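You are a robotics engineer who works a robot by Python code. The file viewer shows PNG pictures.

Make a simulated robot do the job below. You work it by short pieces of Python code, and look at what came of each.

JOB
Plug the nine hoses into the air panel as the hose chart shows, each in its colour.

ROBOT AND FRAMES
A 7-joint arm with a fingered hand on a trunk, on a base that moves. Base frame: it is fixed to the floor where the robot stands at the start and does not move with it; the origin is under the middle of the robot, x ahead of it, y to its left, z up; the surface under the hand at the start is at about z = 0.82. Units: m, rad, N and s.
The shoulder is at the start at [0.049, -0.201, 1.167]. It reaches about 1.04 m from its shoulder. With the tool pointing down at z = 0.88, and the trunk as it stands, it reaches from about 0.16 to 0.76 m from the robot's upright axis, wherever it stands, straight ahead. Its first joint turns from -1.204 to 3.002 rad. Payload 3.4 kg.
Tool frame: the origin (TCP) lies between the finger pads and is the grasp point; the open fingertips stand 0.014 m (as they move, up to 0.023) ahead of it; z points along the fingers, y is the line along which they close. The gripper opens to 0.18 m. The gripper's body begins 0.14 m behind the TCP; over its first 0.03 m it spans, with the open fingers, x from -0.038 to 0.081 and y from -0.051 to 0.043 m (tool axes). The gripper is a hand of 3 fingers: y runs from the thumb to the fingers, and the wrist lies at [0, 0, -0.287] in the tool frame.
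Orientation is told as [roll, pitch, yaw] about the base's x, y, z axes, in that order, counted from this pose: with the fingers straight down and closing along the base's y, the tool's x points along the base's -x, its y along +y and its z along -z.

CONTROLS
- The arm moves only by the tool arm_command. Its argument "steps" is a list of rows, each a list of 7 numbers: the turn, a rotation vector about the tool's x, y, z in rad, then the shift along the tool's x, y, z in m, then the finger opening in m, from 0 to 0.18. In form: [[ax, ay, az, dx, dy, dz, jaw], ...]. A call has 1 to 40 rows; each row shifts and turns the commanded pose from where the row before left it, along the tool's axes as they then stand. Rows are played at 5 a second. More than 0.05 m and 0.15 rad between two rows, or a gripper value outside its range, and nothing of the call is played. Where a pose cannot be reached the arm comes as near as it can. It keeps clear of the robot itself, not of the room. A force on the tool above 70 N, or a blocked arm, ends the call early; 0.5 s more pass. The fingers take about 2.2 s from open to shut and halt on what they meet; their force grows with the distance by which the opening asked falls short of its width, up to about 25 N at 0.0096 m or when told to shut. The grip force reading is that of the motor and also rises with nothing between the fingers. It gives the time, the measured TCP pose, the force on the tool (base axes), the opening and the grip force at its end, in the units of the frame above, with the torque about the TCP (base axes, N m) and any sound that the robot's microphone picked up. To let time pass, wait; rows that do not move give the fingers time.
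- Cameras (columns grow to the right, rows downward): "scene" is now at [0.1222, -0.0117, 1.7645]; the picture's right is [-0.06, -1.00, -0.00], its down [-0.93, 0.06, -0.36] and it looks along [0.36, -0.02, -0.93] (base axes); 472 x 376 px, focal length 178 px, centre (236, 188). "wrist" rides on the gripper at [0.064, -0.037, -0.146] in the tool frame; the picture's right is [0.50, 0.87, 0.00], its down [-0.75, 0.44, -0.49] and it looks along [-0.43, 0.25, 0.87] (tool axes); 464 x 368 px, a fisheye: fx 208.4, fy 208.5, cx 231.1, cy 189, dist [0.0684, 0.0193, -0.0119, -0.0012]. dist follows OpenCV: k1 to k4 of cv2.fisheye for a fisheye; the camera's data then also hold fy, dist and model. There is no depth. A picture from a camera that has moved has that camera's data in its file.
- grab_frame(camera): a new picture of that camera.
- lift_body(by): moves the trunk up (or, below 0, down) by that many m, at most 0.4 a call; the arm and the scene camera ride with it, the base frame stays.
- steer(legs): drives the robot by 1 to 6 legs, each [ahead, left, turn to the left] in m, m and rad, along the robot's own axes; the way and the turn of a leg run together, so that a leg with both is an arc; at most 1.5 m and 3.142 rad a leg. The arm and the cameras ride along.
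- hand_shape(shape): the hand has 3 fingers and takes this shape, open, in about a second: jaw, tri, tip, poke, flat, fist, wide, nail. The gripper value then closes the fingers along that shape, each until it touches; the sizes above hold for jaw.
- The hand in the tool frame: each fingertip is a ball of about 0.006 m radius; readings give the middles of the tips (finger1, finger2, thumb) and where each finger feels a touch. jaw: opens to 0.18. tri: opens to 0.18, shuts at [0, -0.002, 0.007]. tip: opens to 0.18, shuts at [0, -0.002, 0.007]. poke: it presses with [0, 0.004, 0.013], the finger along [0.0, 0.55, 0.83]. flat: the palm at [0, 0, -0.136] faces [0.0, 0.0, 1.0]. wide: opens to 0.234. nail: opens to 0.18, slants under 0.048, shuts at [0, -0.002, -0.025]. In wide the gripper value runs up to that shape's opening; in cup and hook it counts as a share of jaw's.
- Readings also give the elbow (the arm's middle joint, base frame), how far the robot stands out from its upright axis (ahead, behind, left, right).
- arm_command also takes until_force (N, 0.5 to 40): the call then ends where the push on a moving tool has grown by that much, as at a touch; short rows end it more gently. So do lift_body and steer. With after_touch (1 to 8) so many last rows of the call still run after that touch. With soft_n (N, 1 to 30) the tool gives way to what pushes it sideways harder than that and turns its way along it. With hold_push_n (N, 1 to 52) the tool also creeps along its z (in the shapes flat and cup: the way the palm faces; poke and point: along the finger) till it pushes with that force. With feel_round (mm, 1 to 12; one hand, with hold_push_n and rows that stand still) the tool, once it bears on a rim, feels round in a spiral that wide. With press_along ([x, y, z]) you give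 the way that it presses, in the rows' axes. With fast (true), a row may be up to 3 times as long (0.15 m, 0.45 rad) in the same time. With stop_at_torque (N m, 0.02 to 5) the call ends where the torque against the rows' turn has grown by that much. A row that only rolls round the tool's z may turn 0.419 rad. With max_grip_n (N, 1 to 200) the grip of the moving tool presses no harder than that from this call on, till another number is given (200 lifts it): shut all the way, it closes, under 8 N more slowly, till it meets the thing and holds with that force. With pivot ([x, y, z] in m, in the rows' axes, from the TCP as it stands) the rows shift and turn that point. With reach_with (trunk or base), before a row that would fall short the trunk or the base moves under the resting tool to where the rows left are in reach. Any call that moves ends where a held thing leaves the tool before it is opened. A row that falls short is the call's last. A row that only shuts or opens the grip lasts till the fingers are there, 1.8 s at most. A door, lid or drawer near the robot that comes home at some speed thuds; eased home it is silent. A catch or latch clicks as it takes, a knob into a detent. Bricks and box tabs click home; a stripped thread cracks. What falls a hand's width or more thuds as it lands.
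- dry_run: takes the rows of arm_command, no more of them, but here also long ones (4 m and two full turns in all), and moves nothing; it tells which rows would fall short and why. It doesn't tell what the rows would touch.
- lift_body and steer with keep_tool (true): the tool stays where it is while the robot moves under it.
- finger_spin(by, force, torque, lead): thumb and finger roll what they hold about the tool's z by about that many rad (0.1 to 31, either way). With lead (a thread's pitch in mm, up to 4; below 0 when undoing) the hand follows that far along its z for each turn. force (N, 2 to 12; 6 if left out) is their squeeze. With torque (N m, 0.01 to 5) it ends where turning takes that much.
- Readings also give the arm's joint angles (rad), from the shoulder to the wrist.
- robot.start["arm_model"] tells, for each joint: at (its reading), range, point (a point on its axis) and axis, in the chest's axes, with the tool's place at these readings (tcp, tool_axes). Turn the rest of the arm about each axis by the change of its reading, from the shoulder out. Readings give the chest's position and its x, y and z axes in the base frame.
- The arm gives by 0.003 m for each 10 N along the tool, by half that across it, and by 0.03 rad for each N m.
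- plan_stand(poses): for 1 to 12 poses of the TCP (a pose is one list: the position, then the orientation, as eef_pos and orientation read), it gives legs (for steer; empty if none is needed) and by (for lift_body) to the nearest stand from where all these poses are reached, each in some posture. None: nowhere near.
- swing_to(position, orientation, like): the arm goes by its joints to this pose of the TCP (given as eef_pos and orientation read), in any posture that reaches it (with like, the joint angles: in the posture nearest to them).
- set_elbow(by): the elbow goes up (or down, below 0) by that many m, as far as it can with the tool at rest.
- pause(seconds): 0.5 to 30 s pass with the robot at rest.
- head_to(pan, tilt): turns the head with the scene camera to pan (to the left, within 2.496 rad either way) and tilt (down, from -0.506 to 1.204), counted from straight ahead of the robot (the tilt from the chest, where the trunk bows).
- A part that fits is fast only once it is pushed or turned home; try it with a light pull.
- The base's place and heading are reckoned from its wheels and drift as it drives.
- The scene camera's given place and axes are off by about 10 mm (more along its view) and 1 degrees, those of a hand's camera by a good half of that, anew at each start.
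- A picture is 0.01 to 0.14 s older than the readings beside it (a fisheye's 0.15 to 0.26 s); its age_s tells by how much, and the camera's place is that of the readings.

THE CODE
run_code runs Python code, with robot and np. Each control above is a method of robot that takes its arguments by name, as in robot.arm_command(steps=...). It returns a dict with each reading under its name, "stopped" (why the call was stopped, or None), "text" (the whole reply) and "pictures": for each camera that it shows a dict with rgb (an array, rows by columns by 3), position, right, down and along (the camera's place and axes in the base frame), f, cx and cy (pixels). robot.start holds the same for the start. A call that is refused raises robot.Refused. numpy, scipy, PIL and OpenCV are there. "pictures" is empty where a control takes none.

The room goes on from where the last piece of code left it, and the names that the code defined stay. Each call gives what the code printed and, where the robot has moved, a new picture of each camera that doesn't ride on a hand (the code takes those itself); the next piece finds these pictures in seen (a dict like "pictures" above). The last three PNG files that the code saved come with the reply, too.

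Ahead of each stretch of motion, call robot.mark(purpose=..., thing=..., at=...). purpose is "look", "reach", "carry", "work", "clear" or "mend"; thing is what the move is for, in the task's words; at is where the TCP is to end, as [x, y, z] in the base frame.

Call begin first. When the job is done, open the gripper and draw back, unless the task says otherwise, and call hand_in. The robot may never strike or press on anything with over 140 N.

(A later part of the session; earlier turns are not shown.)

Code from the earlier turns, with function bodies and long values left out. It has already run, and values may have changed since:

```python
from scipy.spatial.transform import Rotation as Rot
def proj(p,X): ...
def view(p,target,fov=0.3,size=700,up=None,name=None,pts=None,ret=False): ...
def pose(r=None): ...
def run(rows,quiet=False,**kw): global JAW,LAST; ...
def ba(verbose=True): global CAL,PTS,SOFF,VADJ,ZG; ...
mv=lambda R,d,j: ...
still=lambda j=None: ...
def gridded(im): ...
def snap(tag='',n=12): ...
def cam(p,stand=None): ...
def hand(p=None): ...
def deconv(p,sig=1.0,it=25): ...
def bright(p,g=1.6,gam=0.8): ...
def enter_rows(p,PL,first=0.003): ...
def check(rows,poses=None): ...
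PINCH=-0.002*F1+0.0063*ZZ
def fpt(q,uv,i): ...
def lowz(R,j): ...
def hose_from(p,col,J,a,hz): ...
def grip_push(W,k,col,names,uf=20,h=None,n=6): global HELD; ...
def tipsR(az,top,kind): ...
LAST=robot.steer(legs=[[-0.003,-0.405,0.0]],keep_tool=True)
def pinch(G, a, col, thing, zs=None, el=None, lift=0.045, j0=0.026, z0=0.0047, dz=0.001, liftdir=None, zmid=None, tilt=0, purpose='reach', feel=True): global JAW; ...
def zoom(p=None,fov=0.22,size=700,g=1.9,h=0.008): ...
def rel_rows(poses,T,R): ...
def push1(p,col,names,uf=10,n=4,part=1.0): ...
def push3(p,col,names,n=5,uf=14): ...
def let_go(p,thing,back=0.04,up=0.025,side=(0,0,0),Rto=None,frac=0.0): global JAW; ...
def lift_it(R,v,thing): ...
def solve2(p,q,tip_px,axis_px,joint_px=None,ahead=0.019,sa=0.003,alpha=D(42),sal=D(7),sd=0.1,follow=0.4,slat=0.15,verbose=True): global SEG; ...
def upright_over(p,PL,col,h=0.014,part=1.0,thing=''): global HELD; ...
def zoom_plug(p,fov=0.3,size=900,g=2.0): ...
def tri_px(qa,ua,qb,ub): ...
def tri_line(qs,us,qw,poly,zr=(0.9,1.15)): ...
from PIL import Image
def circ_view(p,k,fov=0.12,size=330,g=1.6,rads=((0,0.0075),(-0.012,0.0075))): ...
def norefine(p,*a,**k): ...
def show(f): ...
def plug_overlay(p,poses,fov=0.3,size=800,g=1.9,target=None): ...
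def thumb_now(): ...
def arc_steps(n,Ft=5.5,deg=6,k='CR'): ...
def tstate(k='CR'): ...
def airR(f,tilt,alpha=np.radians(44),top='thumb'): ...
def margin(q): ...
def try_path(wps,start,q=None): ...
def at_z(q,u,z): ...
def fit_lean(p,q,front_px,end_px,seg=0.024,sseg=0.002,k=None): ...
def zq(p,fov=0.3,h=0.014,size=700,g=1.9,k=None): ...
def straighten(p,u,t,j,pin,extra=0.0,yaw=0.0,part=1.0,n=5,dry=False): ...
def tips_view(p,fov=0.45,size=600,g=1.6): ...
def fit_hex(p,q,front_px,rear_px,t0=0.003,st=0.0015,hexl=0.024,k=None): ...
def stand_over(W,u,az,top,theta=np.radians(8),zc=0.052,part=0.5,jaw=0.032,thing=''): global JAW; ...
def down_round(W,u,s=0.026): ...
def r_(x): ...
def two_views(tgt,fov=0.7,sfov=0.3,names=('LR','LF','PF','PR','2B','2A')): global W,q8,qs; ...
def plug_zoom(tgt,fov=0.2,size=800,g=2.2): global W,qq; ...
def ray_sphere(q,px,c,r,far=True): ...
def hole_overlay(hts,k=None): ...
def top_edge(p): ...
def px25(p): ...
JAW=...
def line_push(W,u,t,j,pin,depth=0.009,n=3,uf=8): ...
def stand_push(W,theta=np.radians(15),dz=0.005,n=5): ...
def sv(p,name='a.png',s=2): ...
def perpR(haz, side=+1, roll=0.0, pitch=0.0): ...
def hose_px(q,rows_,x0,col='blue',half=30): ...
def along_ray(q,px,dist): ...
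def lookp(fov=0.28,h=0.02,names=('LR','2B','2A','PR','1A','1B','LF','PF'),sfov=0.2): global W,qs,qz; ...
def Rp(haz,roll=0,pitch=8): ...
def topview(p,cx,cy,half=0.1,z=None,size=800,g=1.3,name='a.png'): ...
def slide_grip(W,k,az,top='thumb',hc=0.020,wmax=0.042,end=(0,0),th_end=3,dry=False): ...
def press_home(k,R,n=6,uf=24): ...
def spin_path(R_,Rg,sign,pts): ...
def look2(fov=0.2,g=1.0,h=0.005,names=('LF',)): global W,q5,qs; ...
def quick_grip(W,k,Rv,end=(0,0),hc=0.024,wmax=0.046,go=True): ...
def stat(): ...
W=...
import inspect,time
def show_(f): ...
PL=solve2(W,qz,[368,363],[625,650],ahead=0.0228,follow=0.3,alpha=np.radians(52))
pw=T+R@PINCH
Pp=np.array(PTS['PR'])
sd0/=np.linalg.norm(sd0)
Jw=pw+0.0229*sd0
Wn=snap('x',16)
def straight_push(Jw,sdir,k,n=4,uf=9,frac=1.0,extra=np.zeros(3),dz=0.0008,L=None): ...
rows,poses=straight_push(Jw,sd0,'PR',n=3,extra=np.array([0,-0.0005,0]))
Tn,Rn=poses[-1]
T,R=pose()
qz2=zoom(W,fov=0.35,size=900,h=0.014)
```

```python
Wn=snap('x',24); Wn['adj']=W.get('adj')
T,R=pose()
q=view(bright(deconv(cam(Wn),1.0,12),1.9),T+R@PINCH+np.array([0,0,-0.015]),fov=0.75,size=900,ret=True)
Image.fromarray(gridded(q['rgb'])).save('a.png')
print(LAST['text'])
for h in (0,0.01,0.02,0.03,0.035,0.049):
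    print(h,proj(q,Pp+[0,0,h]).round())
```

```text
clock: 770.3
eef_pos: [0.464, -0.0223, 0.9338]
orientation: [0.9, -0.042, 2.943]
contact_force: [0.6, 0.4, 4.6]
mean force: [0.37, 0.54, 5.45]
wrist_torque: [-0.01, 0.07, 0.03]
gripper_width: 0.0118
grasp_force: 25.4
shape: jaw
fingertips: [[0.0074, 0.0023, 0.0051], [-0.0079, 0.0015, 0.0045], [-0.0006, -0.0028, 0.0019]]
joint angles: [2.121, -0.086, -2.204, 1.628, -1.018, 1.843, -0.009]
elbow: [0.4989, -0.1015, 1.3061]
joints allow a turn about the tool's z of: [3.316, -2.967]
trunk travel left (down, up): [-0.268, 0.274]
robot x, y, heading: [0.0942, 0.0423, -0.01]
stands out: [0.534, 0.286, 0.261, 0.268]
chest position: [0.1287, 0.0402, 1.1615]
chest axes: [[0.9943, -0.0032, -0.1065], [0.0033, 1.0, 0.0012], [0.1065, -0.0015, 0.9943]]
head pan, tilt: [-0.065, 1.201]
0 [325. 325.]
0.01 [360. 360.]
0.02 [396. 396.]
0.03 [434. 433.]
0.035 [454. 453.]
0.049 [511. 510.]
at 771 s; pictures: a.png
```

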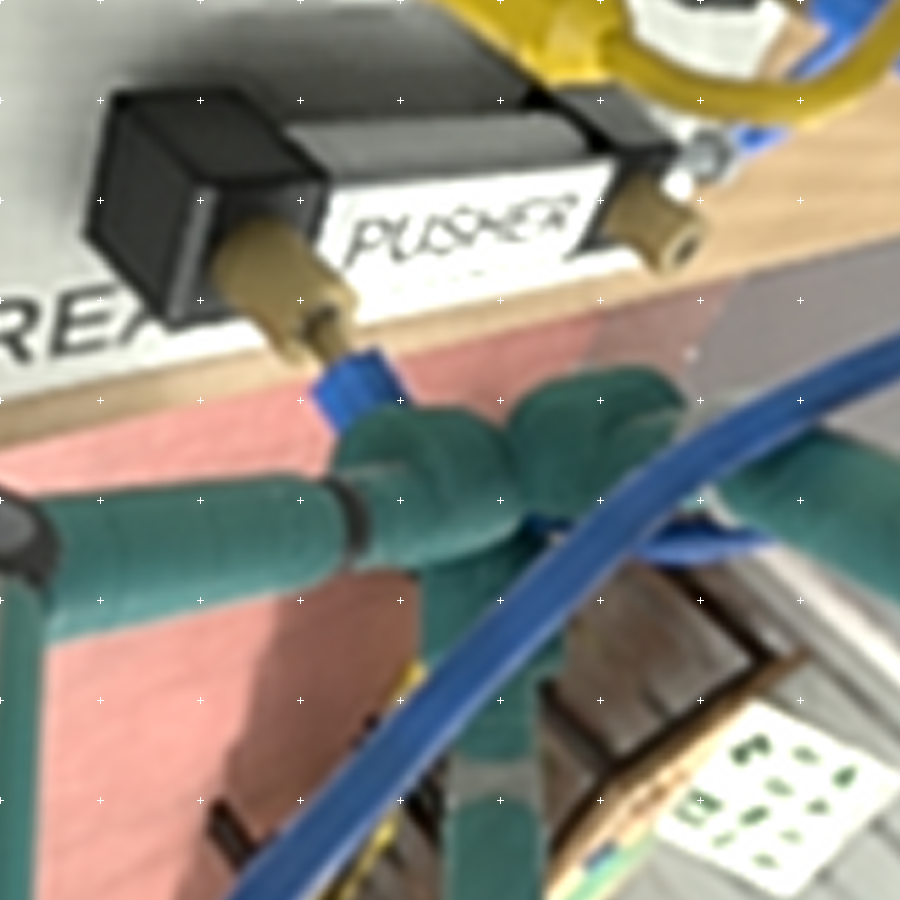

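```python
def toolview(p,name=None,fov=0.8,size=700,c=(0,-0.005,0.012)):
    T,R=hand(p)
    return view(bright(deconv(cam(p),1.0,12),1.9),T+R@np.array(c),fov=fov,size=size,ret=True)
qA=toolview(W); qB=toolview(Wn)
Image.fromarray(np.hstack([gridded(qA['rgb']),gridded(qB['rgb'])])).save('a.png')
T,R=pose(); print(R.round(3),PINCH)
im=np.clip(bright(Wn,1.7)['rgb'],0,255).astype(np.uint8)
Image.fromarray(im).resize((1160,920),Image.LANCZOS).save('b.png')
```

```text
[[ 0.979 -0.09  -0.18 ]
 [-0.197 -0.616 -0.763]
 [-0.042  0.783 -0.621]] [3.6739404e-19 2.0000000e-03 6.3000000e-03]
at 771 s; pictures: a.png, b.png
```

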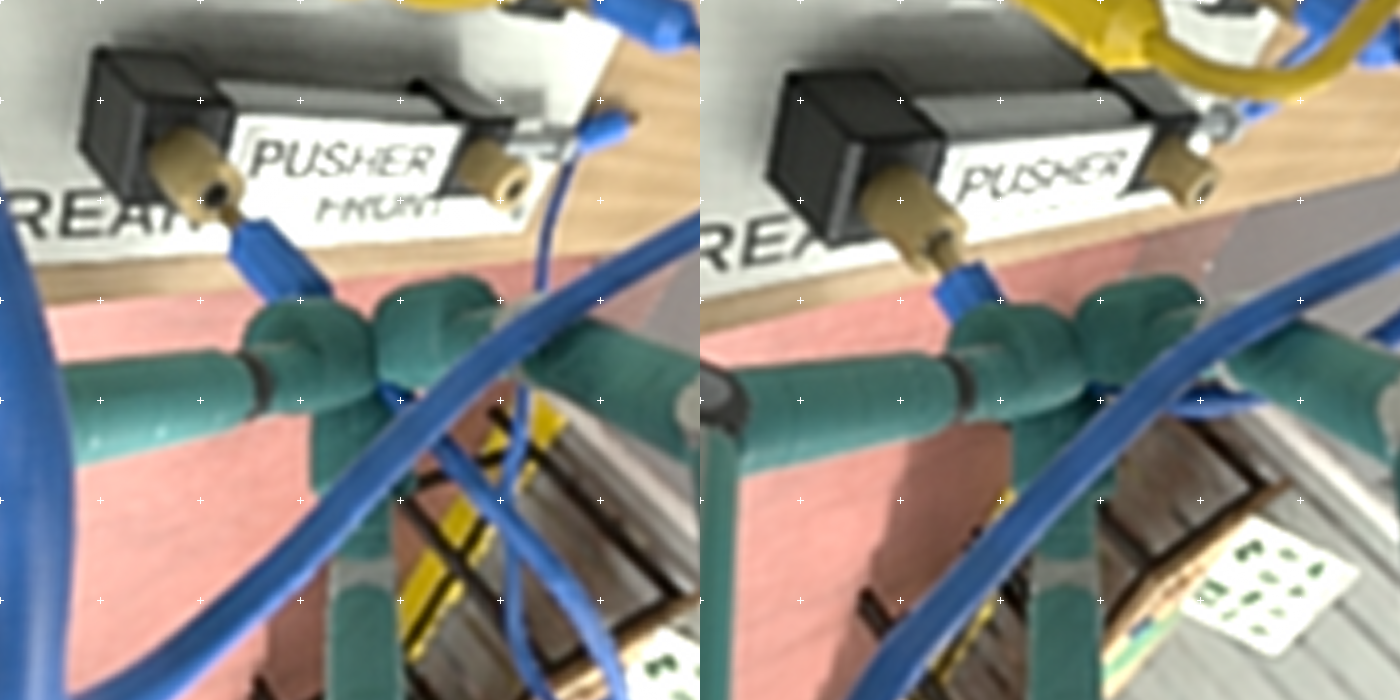

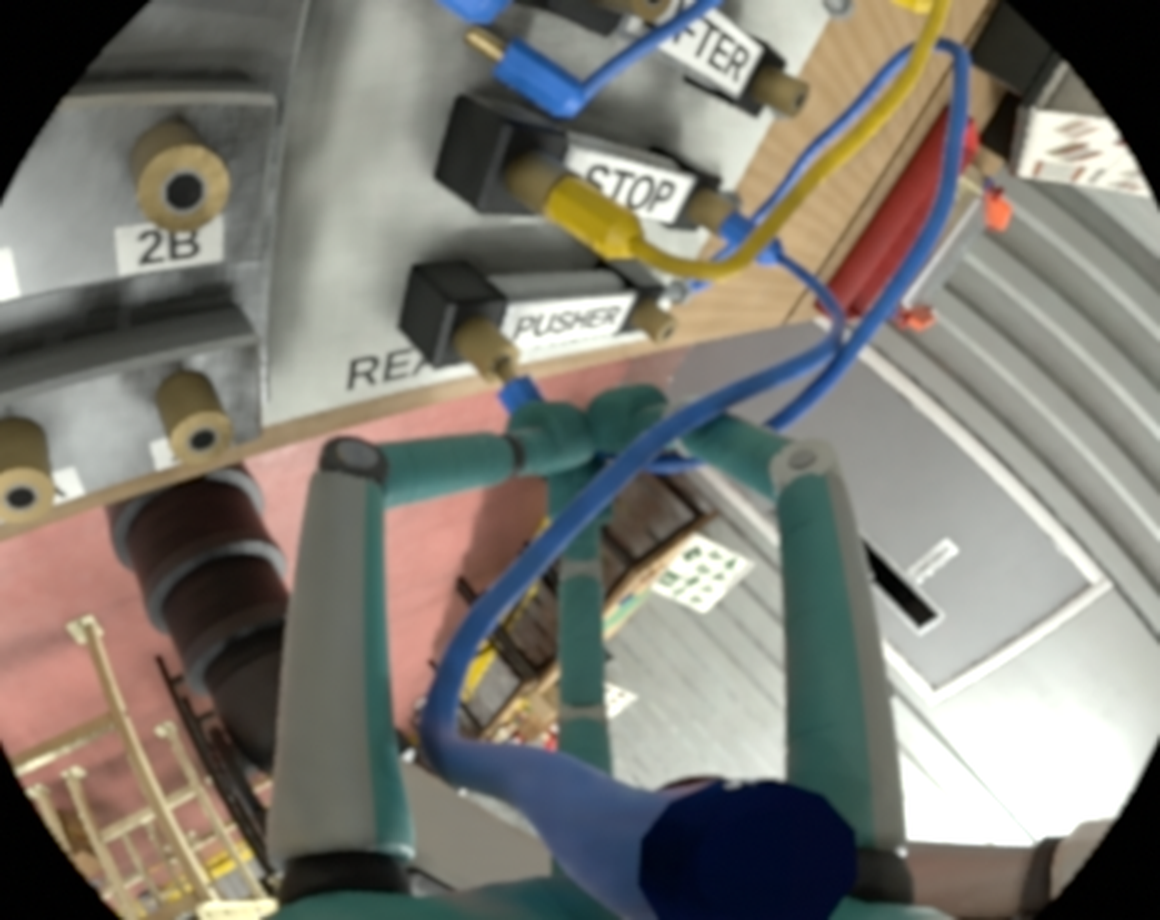

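```python
def realign(Jrel,d_tool,k,n=6,Jt=None,yaw=0.0):
    T,R=pose(); Pp=np.array(PTS[k]); Jw=Pp+Jrel
    d=np.array(d_tool,float); d/=np.linalg.norm(d); dw=R@d
    ax=np.cross(dw,[0,0,-1.0]); ang=np.arctan2(np.linalg.norm(ax),-dw[2]); ax=ax/np.linalg.norm(ax)*ang
    Mt=Rot.from_rotvec([0,0,yaw])*Rot.from_rotvec(ax); rv=Mt.as_rotvec()
    Jt=np.array([0,0,np.linalg.norm(Jrel)]) if Jt is None else np.array(Jt)
    poses=[]
    for i in range(1,n+1):
        M=Rot.from_rotvec(rv*i/n).as_matrix(); f=i/n
        Ji=Jrel+(Jt-Jrel)*f; Ji=Ji/np.linalg.norm(Ji)*(np.linalg.norm(Jrel)*(1-f)+np.linalg.norm(Jt)*f)
        poses.append((Pp+Ji+M@(T-Jw),M@R))
    Tn,Rn=poses[-1]
    print('rot',np.degrees(np.linalg.norm(rv)).round(1),'theta',np.degrees(np.arccos(-Rn[2,2])).round(1),'heading',np.degrees(np.arctan2(Rn[1,2],Rn[0,2])).round(1),'pinch-port',((Tn+Rn@PINCH-Pp)*1000).round(1))
    return rel_rows(poses,T,R),poses
Jrel=np.array([-0.0123,-0.0033,0.0323])
rows,poses=realign(Jrel,(-0.33,-0.473,0.816),'PR',n=7,Jt=(-0.0005,0,0.0348))
print(np.round(rows,4)); print(check(rows))
Tn,Rn=poses[-1]
print('cam',Tn+Rn@np.array([0.064,-0.037,-0.146]),'wrist',Tn+Rn@np.array([0,0,-0.287]))
```

```text
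rot 30.3 theta 35.3 heading -75.0 pinch-port [ 3.1 -2.  55.6]
[[ 0.0517  0.0358  0.0417  0.0003  0.0016 -0.0009  0.003 ]
 [ 0.0517  0.0358  0.0417  0.0004  0.0014 -0.0008  0.003 ]
 [ 0.0517  0.0358  0.0417  0.0004  0.0012 -0.0007  0.003 ]
 [ 0.0517  0.0358  0.0417  0.0005  0.001  -0.0006  0.003 ]
 [ 0.0517  0.0358  0.0417  0.0005  0.0009 -0.0004  0.003 ]
 [ 0.0517  0.0358  0.0417  0.0004  0.0007 -0.0003  0.003 ]
 [ 0.0517  0.0358  0.0417  0.0004  0.0006 -0.0001  0.003 ]]
7 every row is in reach
True
cam [0.51623043 0.07023345 1.06486483] wrist [0.42263768 0.13464891 1.17638634]
at 771 s; pictures: scene
```

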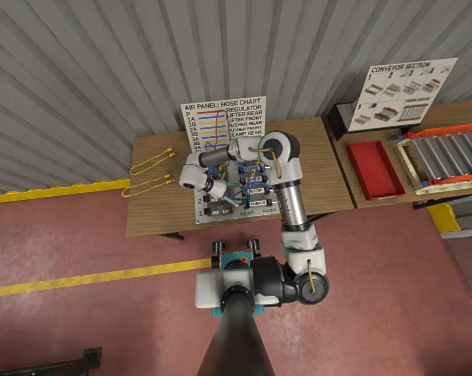

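```python
robot.mark(purpose='mend',thing='blue hose plug in PUSHER REAR',at=[float(v) for v in Tn])
run(rows+[still(),still()],quiet=True,until_force=5); stat(); print(LAST['wrist_torque'])
def look_in(k,fov=0.45):
    global Wn,qz2
    Wn=snap('x',24); Wn['adj']=W.get('adj')
    T,R=pose(); Pp=np.array(PTS[k])
    c=bright(deconv(cam(Wn),1.0,12),1.9)
    qz2=view(c,Pp+[0,0,0.02],fov=fov,size=800,ret=True)
    im=Image.fromarray(gridded(qz2['rgb'])); dr=ImageDraw.Draw(im)
    for h in (0,0.01,0.02,0.03,0.04):
        u,v=proj(qz2,Pp+[0,0,h]); dr.ellipse([u-3,v-3,u+3,v+3],outline=(255,0,0))
    qB=view(c,T+R@np.array([0,-0.005,0.012]),fov=0.9,size=800,ret=True)
    Image.fromarray(np.hstack([np.array(im),gridded(qB['rgb'])])).save('a.png')
    h0=proj(qz2,Pp); los=(Pp-qz2['position'])/np.linalg.norm(Pp-qz2['position'])
    print('hole',h0.round(),'per mm',[(proj(qz2,Pp+np.eye(3)[i]*0.001)-h0).round(1).tolist() for i in range(3)],'los',los.round(2),'pinch-port',((T+R@PINCH-Pp)*1000).round(1))
from PIL import ImageDraw
look_in('PR')
```

```text
None w 0.0119 25.0 F [-0.31, -0.12, 3.34] [[0.0069, 0.0021, 0.0056], [-0.0065, 0.0029, 0.0057], [-0.0006, -0.0028, 0.0019]] touch None pinch [ 0.4674 -0.0294  0.9365] None
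[-0.02, 0.0, 0.01]
hole [320. 354.] per mm [[0.7, -7.5], [-6.9, 0.3], [3.7, 2.2]] los [-0.26 -0.48 -0.84] pinch-port [ 4.7 -0.9 54.3]
at 775 s; pictures: scene, a.png
```

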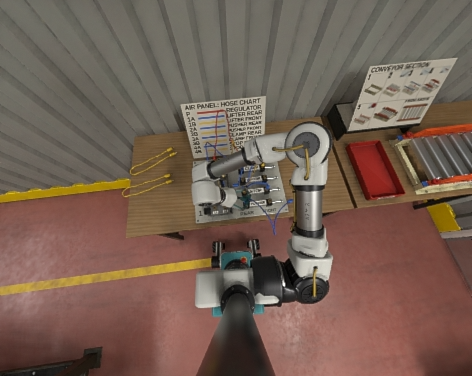

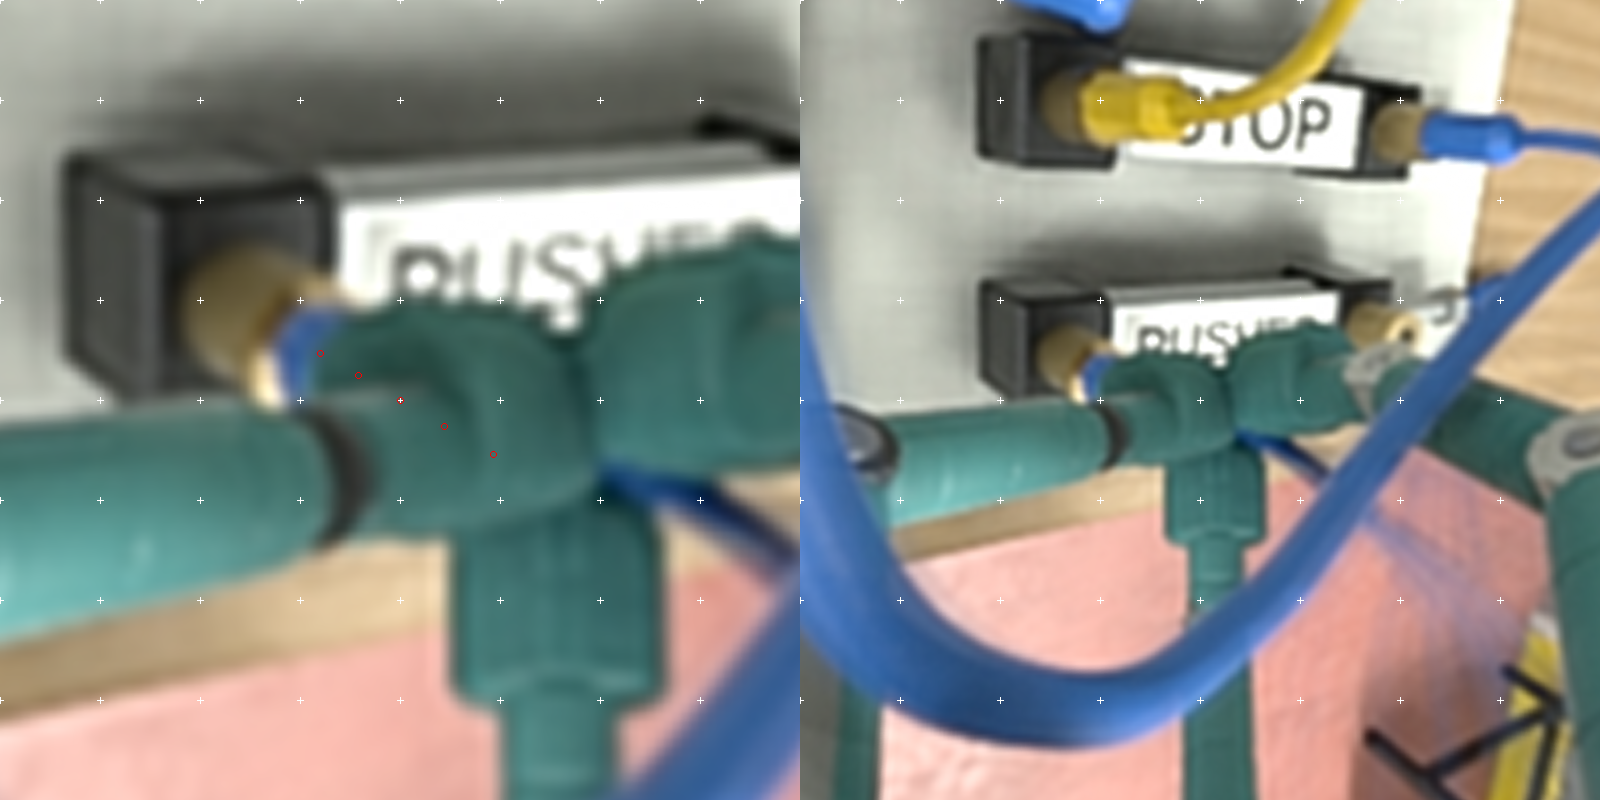

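```python
look_in('PR',fov=0.2)
T,R=pose(); pw=T+R@PINCH
for s in [(0.07,-0.79,0.62),(-0.15,-0.72,0.68),(-0.33,-0.6,0.73),(-0.5,-0.47,0.73)]:
    s=np.array(s)/np.linalg.norm(s); J=pw+0.022*R@s-Pp
    d=J/np.linalg.norm(J); h=0.014-(0.04-np.linalg.norm(J))
    print((J*1000).round(1),'|J|',round(np.linalg.norm(J)*1000,1),'hex bottom',proj(qz2,Pp+d*h).round())
print(R.round(3))
```

```text
hole [218. 294.] per mm [[1.7, -17.2], [-15.7, 0.8], [8.5, 4.9]] los [-0.26 -0.48 -0.84] pinch-port [ 4.7 -0.9 54.3]
[14.6  4.9 35.5] |J| 38.7 hex bottom [304. 269.]
[ 9.8  4.2 33.5] |J| 35.1 hex bottom [281. 294.]
[ 5.4  2.4 32.5] |J| 33.0 hex bottom [272. 309.]
[ 0.9  1.  32.7] |J| 32.7 hex bottom [273. 325.]
[[ 0.915 -0.375  0.149]
 [-0.236 -0.797 -0.555]
 [ 0.327  0.473 -0.818]]
at 775 s; pictures: a.png
```

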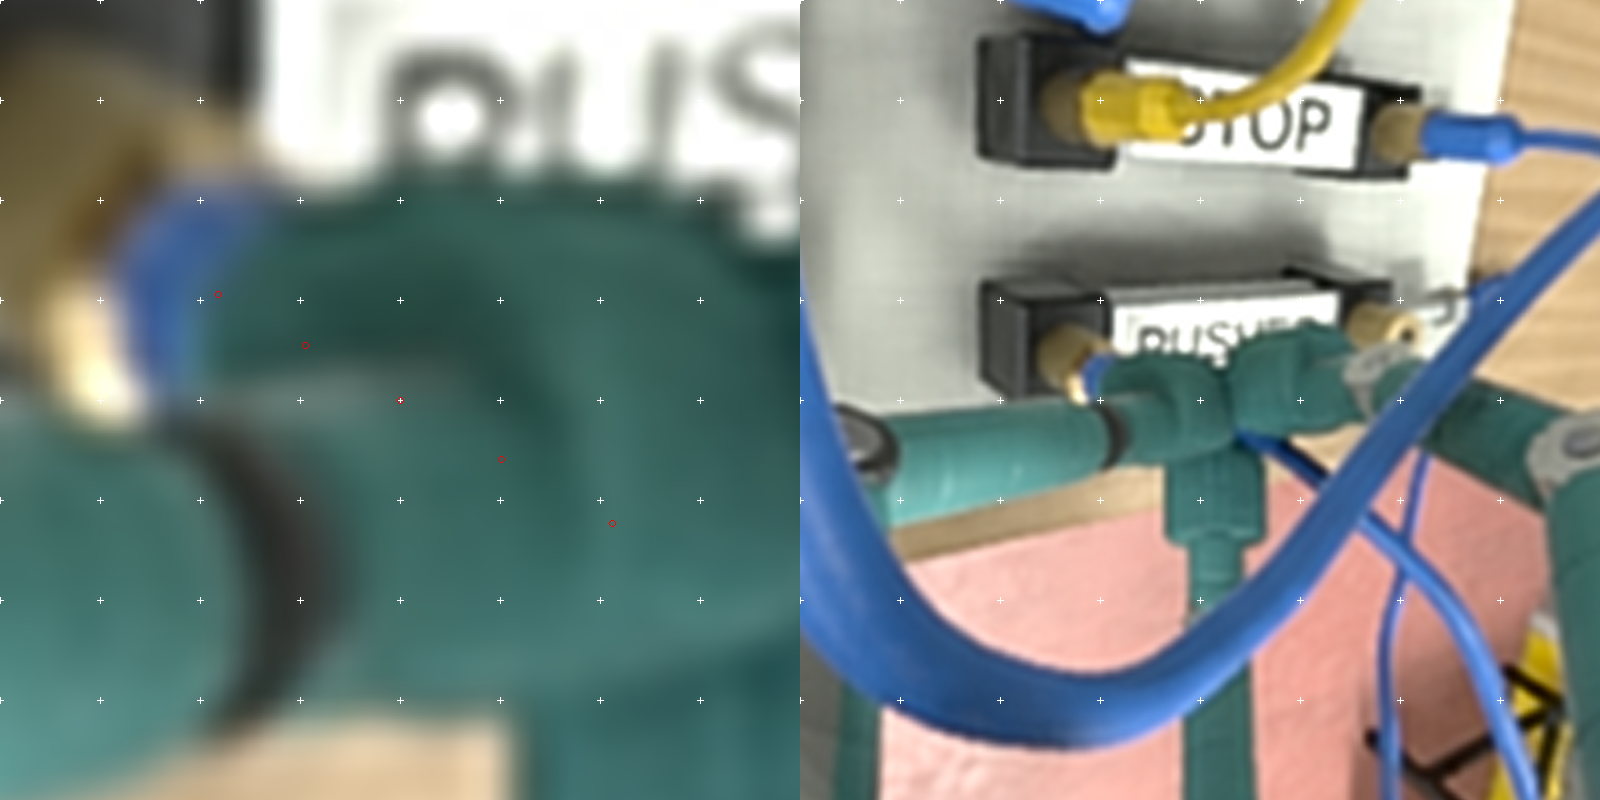

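```python
rows,poses=realign(np.array([0.0075,0.0085,0.033]),(-0.2,-0.67,0.715),'PR',n=5,Jt=(0.0003,0.0015,0.0345))
Tn,Rn=poses[-1]
if check(rows):
    robot.mark(purpose='mend',thing='blue hose plug in PUSHER REAR',at=[float(v) for v in Tn])
    run(rows+[still(),still()],quiet=True,until_force=5); stat(); print(LAST['wrist_torque'])
    look_in('PR',fov=0.3)
```

```text
rot 14.7 theta 44.4 heading -88.9 pinch-port [ 1.4 -3.8 57.3]
5 every row is in reach
None w 0.0119 25.0 F [0.01, -0.07, 1.51] [[0.0058, 0.0025, 0.0056], [-0.0075, 0.0022, 0.0048], [-0.0006, -0.0028, 0.0019]] touch None pinch [ 0.4631 -0.0334  0.9391] None
[-0.01, -0.01, 0.02]
hole [251. 300.] per mm [[2.0, -11.4], [-10.0, 1.0], [7.0, 4.7]] los [-0.35 -0.58 -0.73] pinch-port [ 0.5 -4.9 56.9]
at 777 s; pictures: scene, a.png
```

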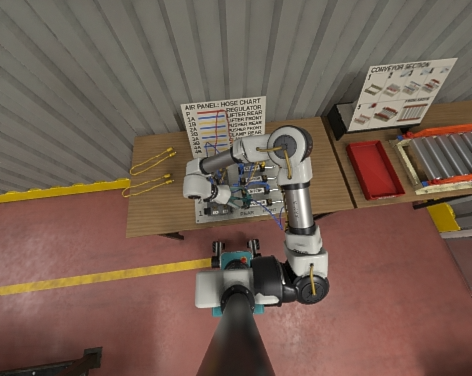

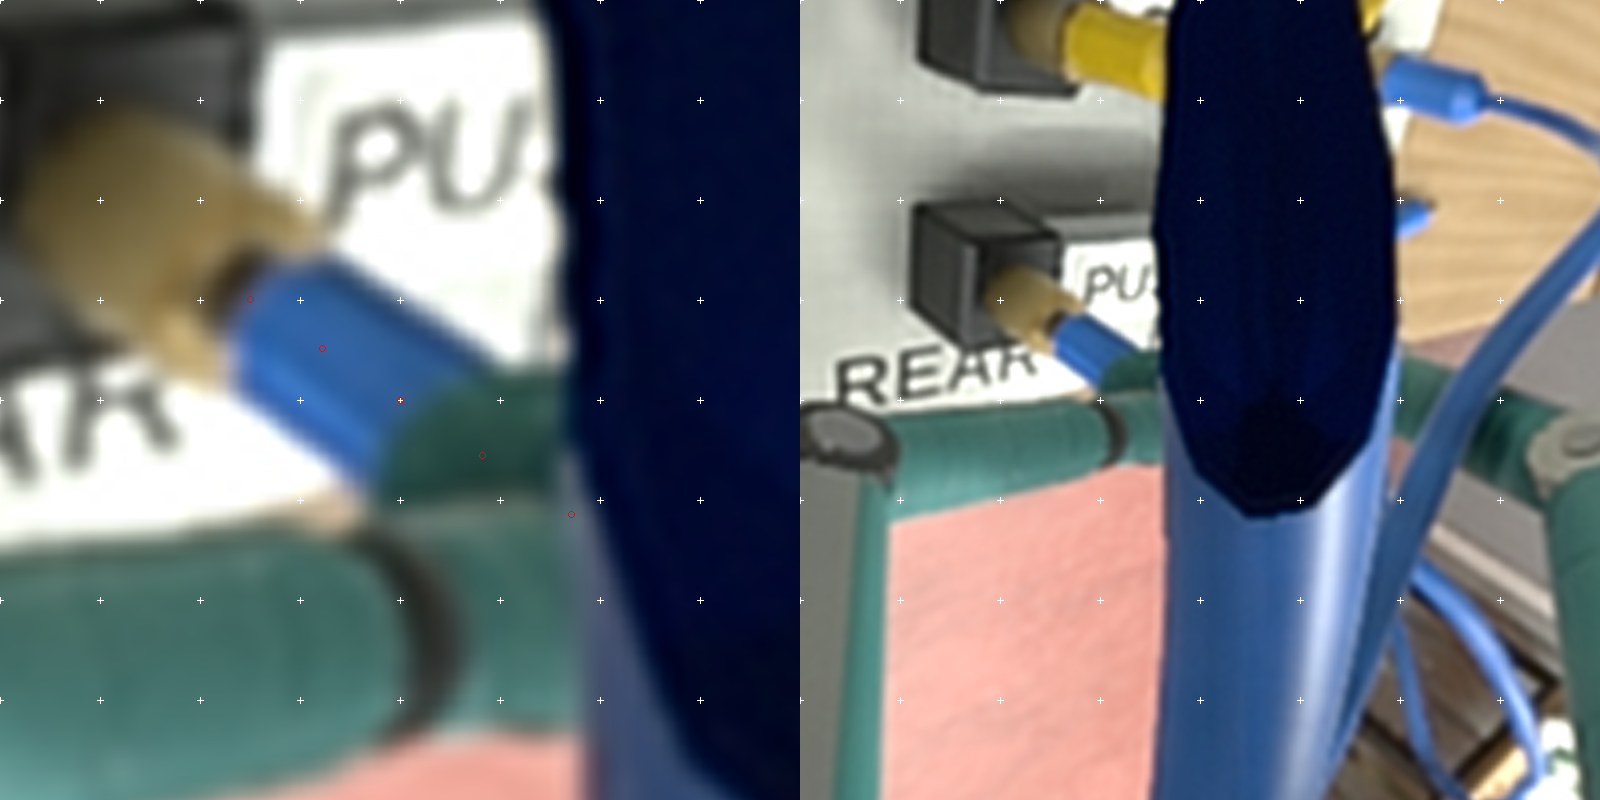

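```python
T,R=pose()
robot.mark(purpose='work',thing='blue hose plug into PUSHER REAR',at=[float(v) for v in T+[0,0,-0.015]])
run([mv(R,[0,0,-0.002],JAW)]*3+[still(),still()],quiet=True,until_force=12); stat(); print(LAST['wrist_torque'])
look_in('PR',fov=0.3)
```

```text
None w 0.0119 24.5 F [0.12, 0.14, 4.9] [[0.0075, 0.0016, 0.0047], [-0.0069, 0.0028, 0.0053], [-0.0006, -0.0028, 0.0019]] touch None pinch [ 0.4626 -0.0325  0.9356] None
[-0.02, 0.02, 0.0]
hole [246. 297.] per mm [[2.1, -11.5], [-10.0, 1.0], [7.2, 4.8]] los [-0.36 -0.59 -0.72] pinch-port [-0.  -4.  53.4]
at 778 s; pictures: scene, a.png
```

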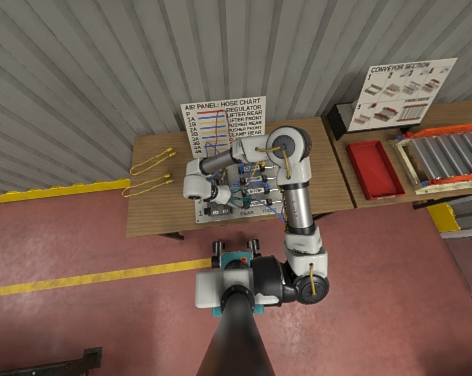

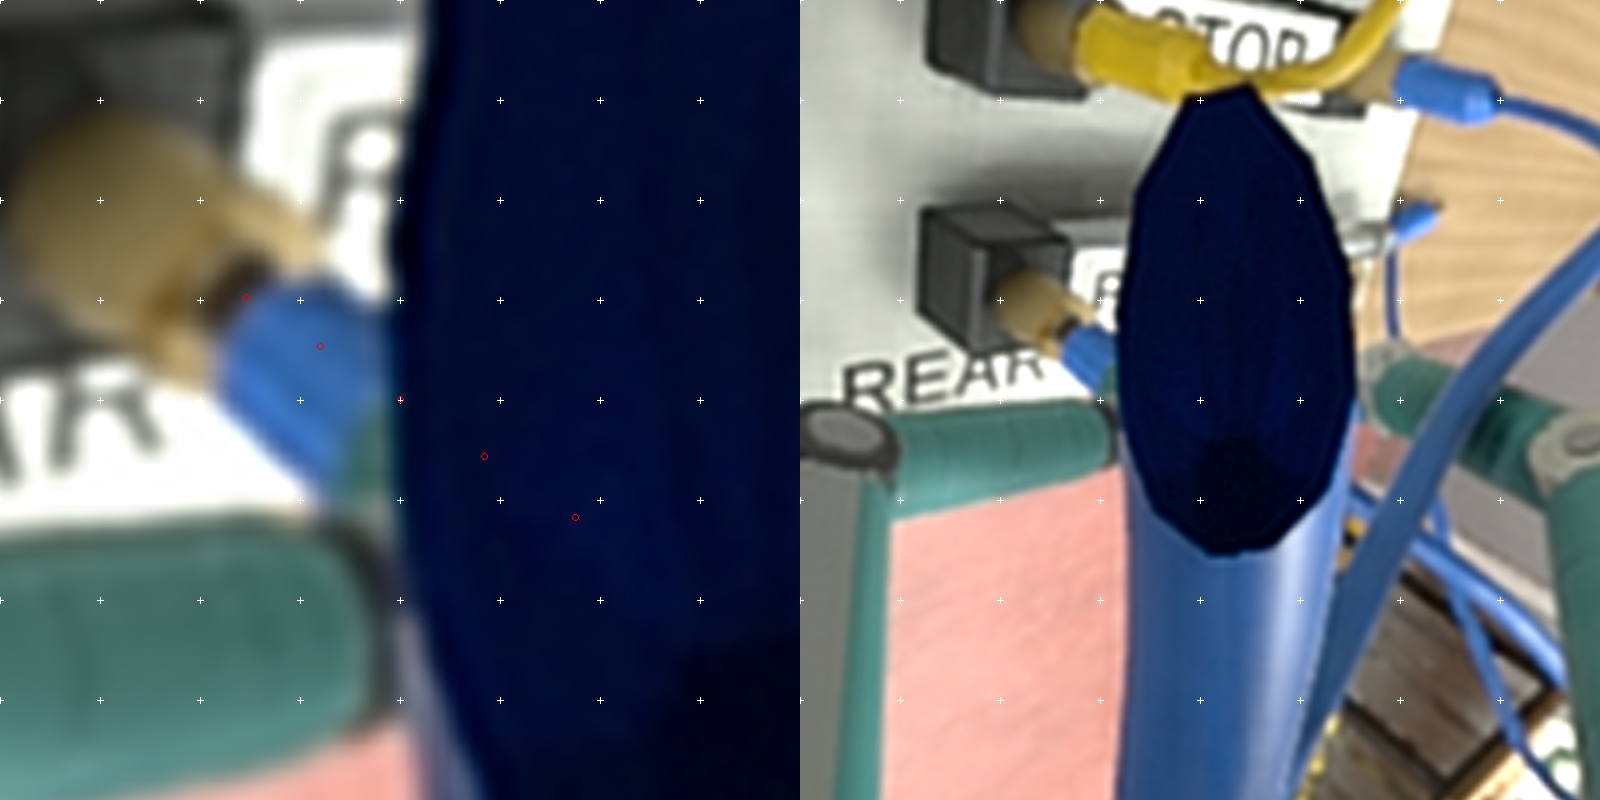

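```python
rows,poses=realign(np.array([-0.005,-0.002,0.0325]),(-0.31,-0.64,0.705),'PR',n=4,Jt=(0.0,0.0,0.0305))
Tn,Rn=poses[-1]
if check(rows):
    run(rows+[still(),still()],quiet=True,until_force=10); stat(); print(LAST['wrist_torque'])
    look_in('PR',fov=0.3)
```

```text
rot 6.2 theta 45.2 heading -82.5 pinch-port [ 2.7 -1.9 51.8]
4 every row is in reach
None w 0.0119 25.1 F [0.05, -0.28, 6.15] [[0.0067, 0.003, 0.0066], [-0.0073, 0.003, 0.0063], [0.0004, -0.0019, 0.0022]] touch None pinch [ 0.4665 -0.0323  0.9342] None
[-0.01, 0.01, -0.03]
hole [241. 317.] per mm [[1.2, -11.7], [-9.9, 1.4], [7.5, 3.9]] los [-0.32 -0.6  -0.74] pinch-port [ 3.8 -3.9 51.9]
at 780 s; pictures: scene, a.png
```

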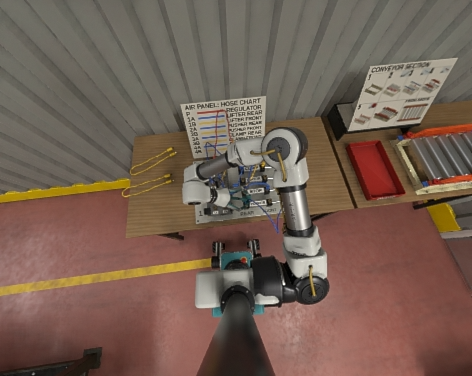

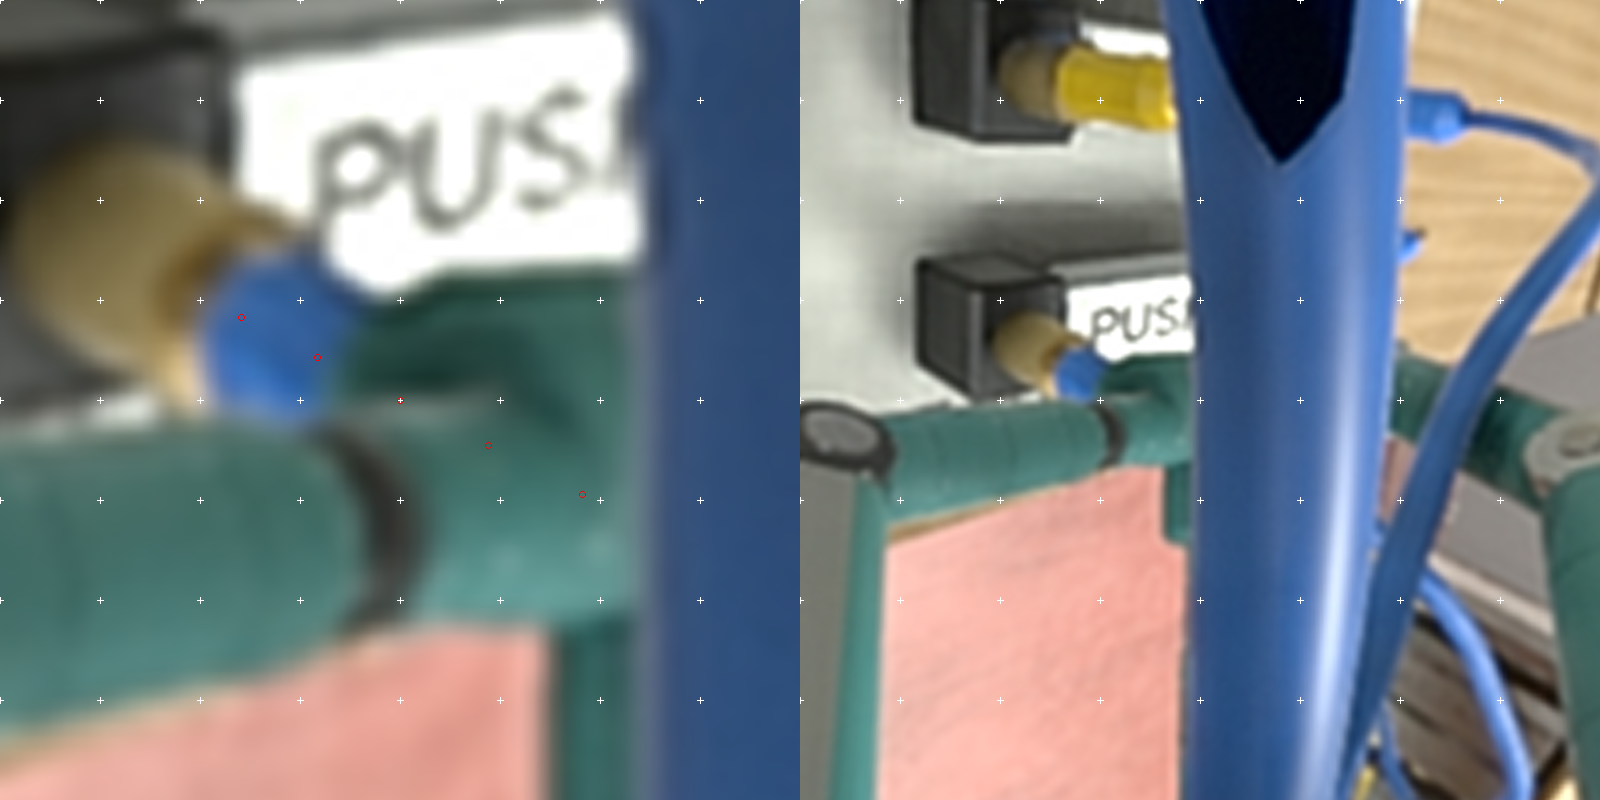

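```python
rows,poses=realign(np.array([0.001,0.002,0.031]),(-0.29,-0.675,0.68),'PR',n=3,Jt=(0.0,0.0007,0.026))
Tn,Rn=poses[-1]
if check(rows):
    run(rows+[still(),still()],quiet=True,until_force=12); stat(); print(LAST['wrist_torque'])
    look_in('PR',fov=0.3)
```

```text
rot 2.7 theta 47.2 heading -84.3 pinch-port [ 3.4 -4.4 47. ]
3 every row is in reach
None w 0.0121 25.3 F [0.58, -0.54, 8.09] [[0.0067, 0.003, 0.0066], [-0.0057, 0.0038, 0.0055], [0.0004, -0.0019, 0.0022]] touch None pinch [ 0.4661 -0.031   0.9291] None
[0.01, 0.02, -0.02]
hole [229. 309.] per mm [[1.5, -11.8], [-9.8, 1.6], [8.0, 4.3]] los [-0.34 -0.63 -0.7 ] pinch-port [ 3.4 -2.6 46.8]
at 782 s; pictures: scene, a.png
```

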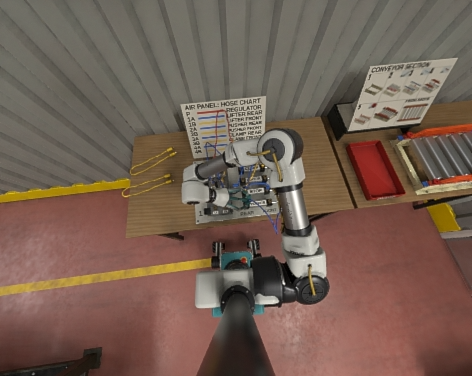

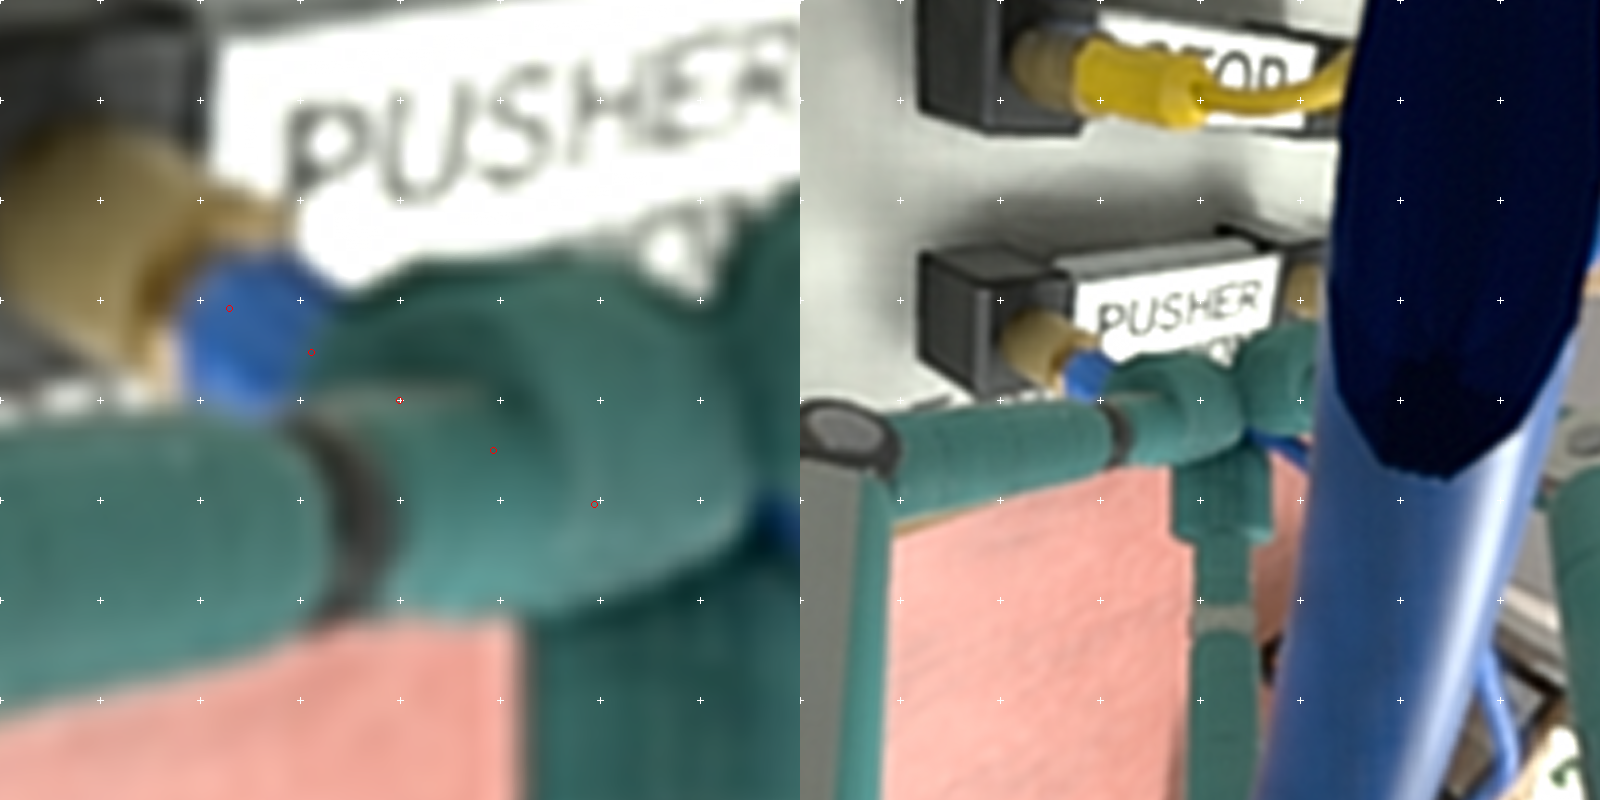

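```python
rows,poses=realign(np.array([-0.002,0.002,0.030]),(-0.43,-0.66,0.62),'PR',n=4,Jt=(-0.0012,0.0012,0.0245))
Tn,Rn=poses[-1]
print('thumb',((Tn+Rn@np.array(LAST['fingertips'][2])-Pp)*1000).round(1))
if check(rows):
    run(rows+[still(),still()],quiet=True,until_force=12); stat(); print(LAST['wrist_torque'])
    look_in('PR',fov=0.3)
    T,R=pose(); print([((T+R@np.array(f)-Pp)*1000).round(1).tolist() for f in LAST['fingertips']])
```

```text
rot 8.7 theta 51.8 heading -77.9 pinch-port [ 1.8 -2.3 42.2]
thumb [ 3.1  3.2 42.3]
4 every row is in reach
None w 0.0114 24.5 F [1.18, -2.68, 9.22] [[0.0068, 0.0044, 0.0056], [-0.0061, 0.005, 0.0064], [-0.0003, -0.001, 0.0012]] touch None pinch [ 0.465  -0.0322  0.9251] None
[-0.01, 0.01, -0.03]
hole [210. 340.] per mm [[0.4, -12.5], [-9.5, 2.1], [8.9, 2.8]] los [-0.27 -0.67 -0.7 ] pinch-port [ 2.3 -3.7 42.9]
[[7.2, -5.7, 47.8], [-4.4, -4.7, 42.2], [2.5, 2.1, 43.9]]
at 784 s; pictures: scene, a.png
```

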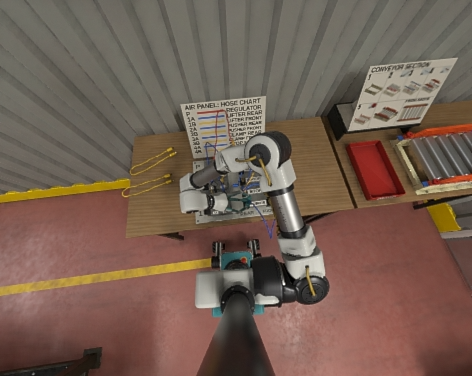

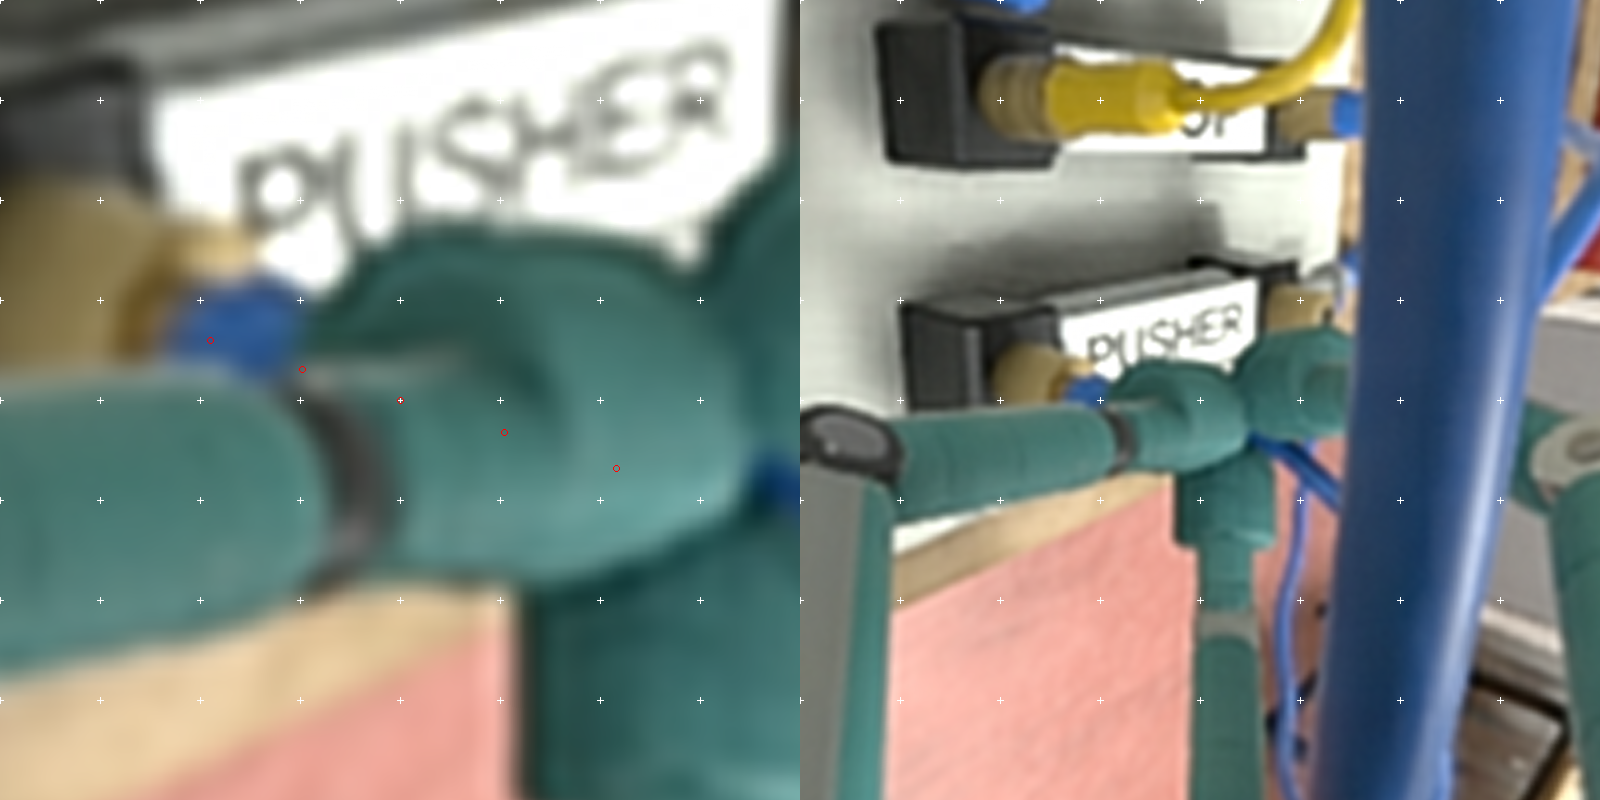

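```python
T,R=pose()
rows=[mv(R,[0.0002,-0.0004,-0.002],JAW)]*2+[mv(R,[0,0,-0.002],JAW)]*3
run(rows+[still(),still()],quiet=True,until_force=13); stat(); print(LAST['wrist_torque'])
look_in('PR',fov=0.3)
T,R=pose(); print([((T+R@np.array(f)-Pp)*1000).round(1).tolist() for f in LAST['fingertips']])
```

```text
None w 0.0 0.0 F [3.51, 2.42, 13.59] [[0.0001, -0.0095, 0.005], [-0.0042, 0.0128, 0.0091], [0.0004, 0.0079, 0.0016]] touch [[-0.0004, -0.0051, 0.0021], None, [-0.0027, 0.0021, 0.0013]] pinch [ 0.4643 -0.0304  0.9192] None
[0.03, 0.02, -0.02]
hole [203. 338.] per mm [[0.5, -12.6], [-9.3, 2.2], [9.3, 2.9]] los [-0.27 -0.69 -0.67] pinch-port [ 1.6 -1.9 37. ]
[[6.4, 6.2, 30.3], [-6.3, -10.1, 40.6], [-1.4, -2.0, 43.9]]
at 786 s; pictures: scene, a.png
```

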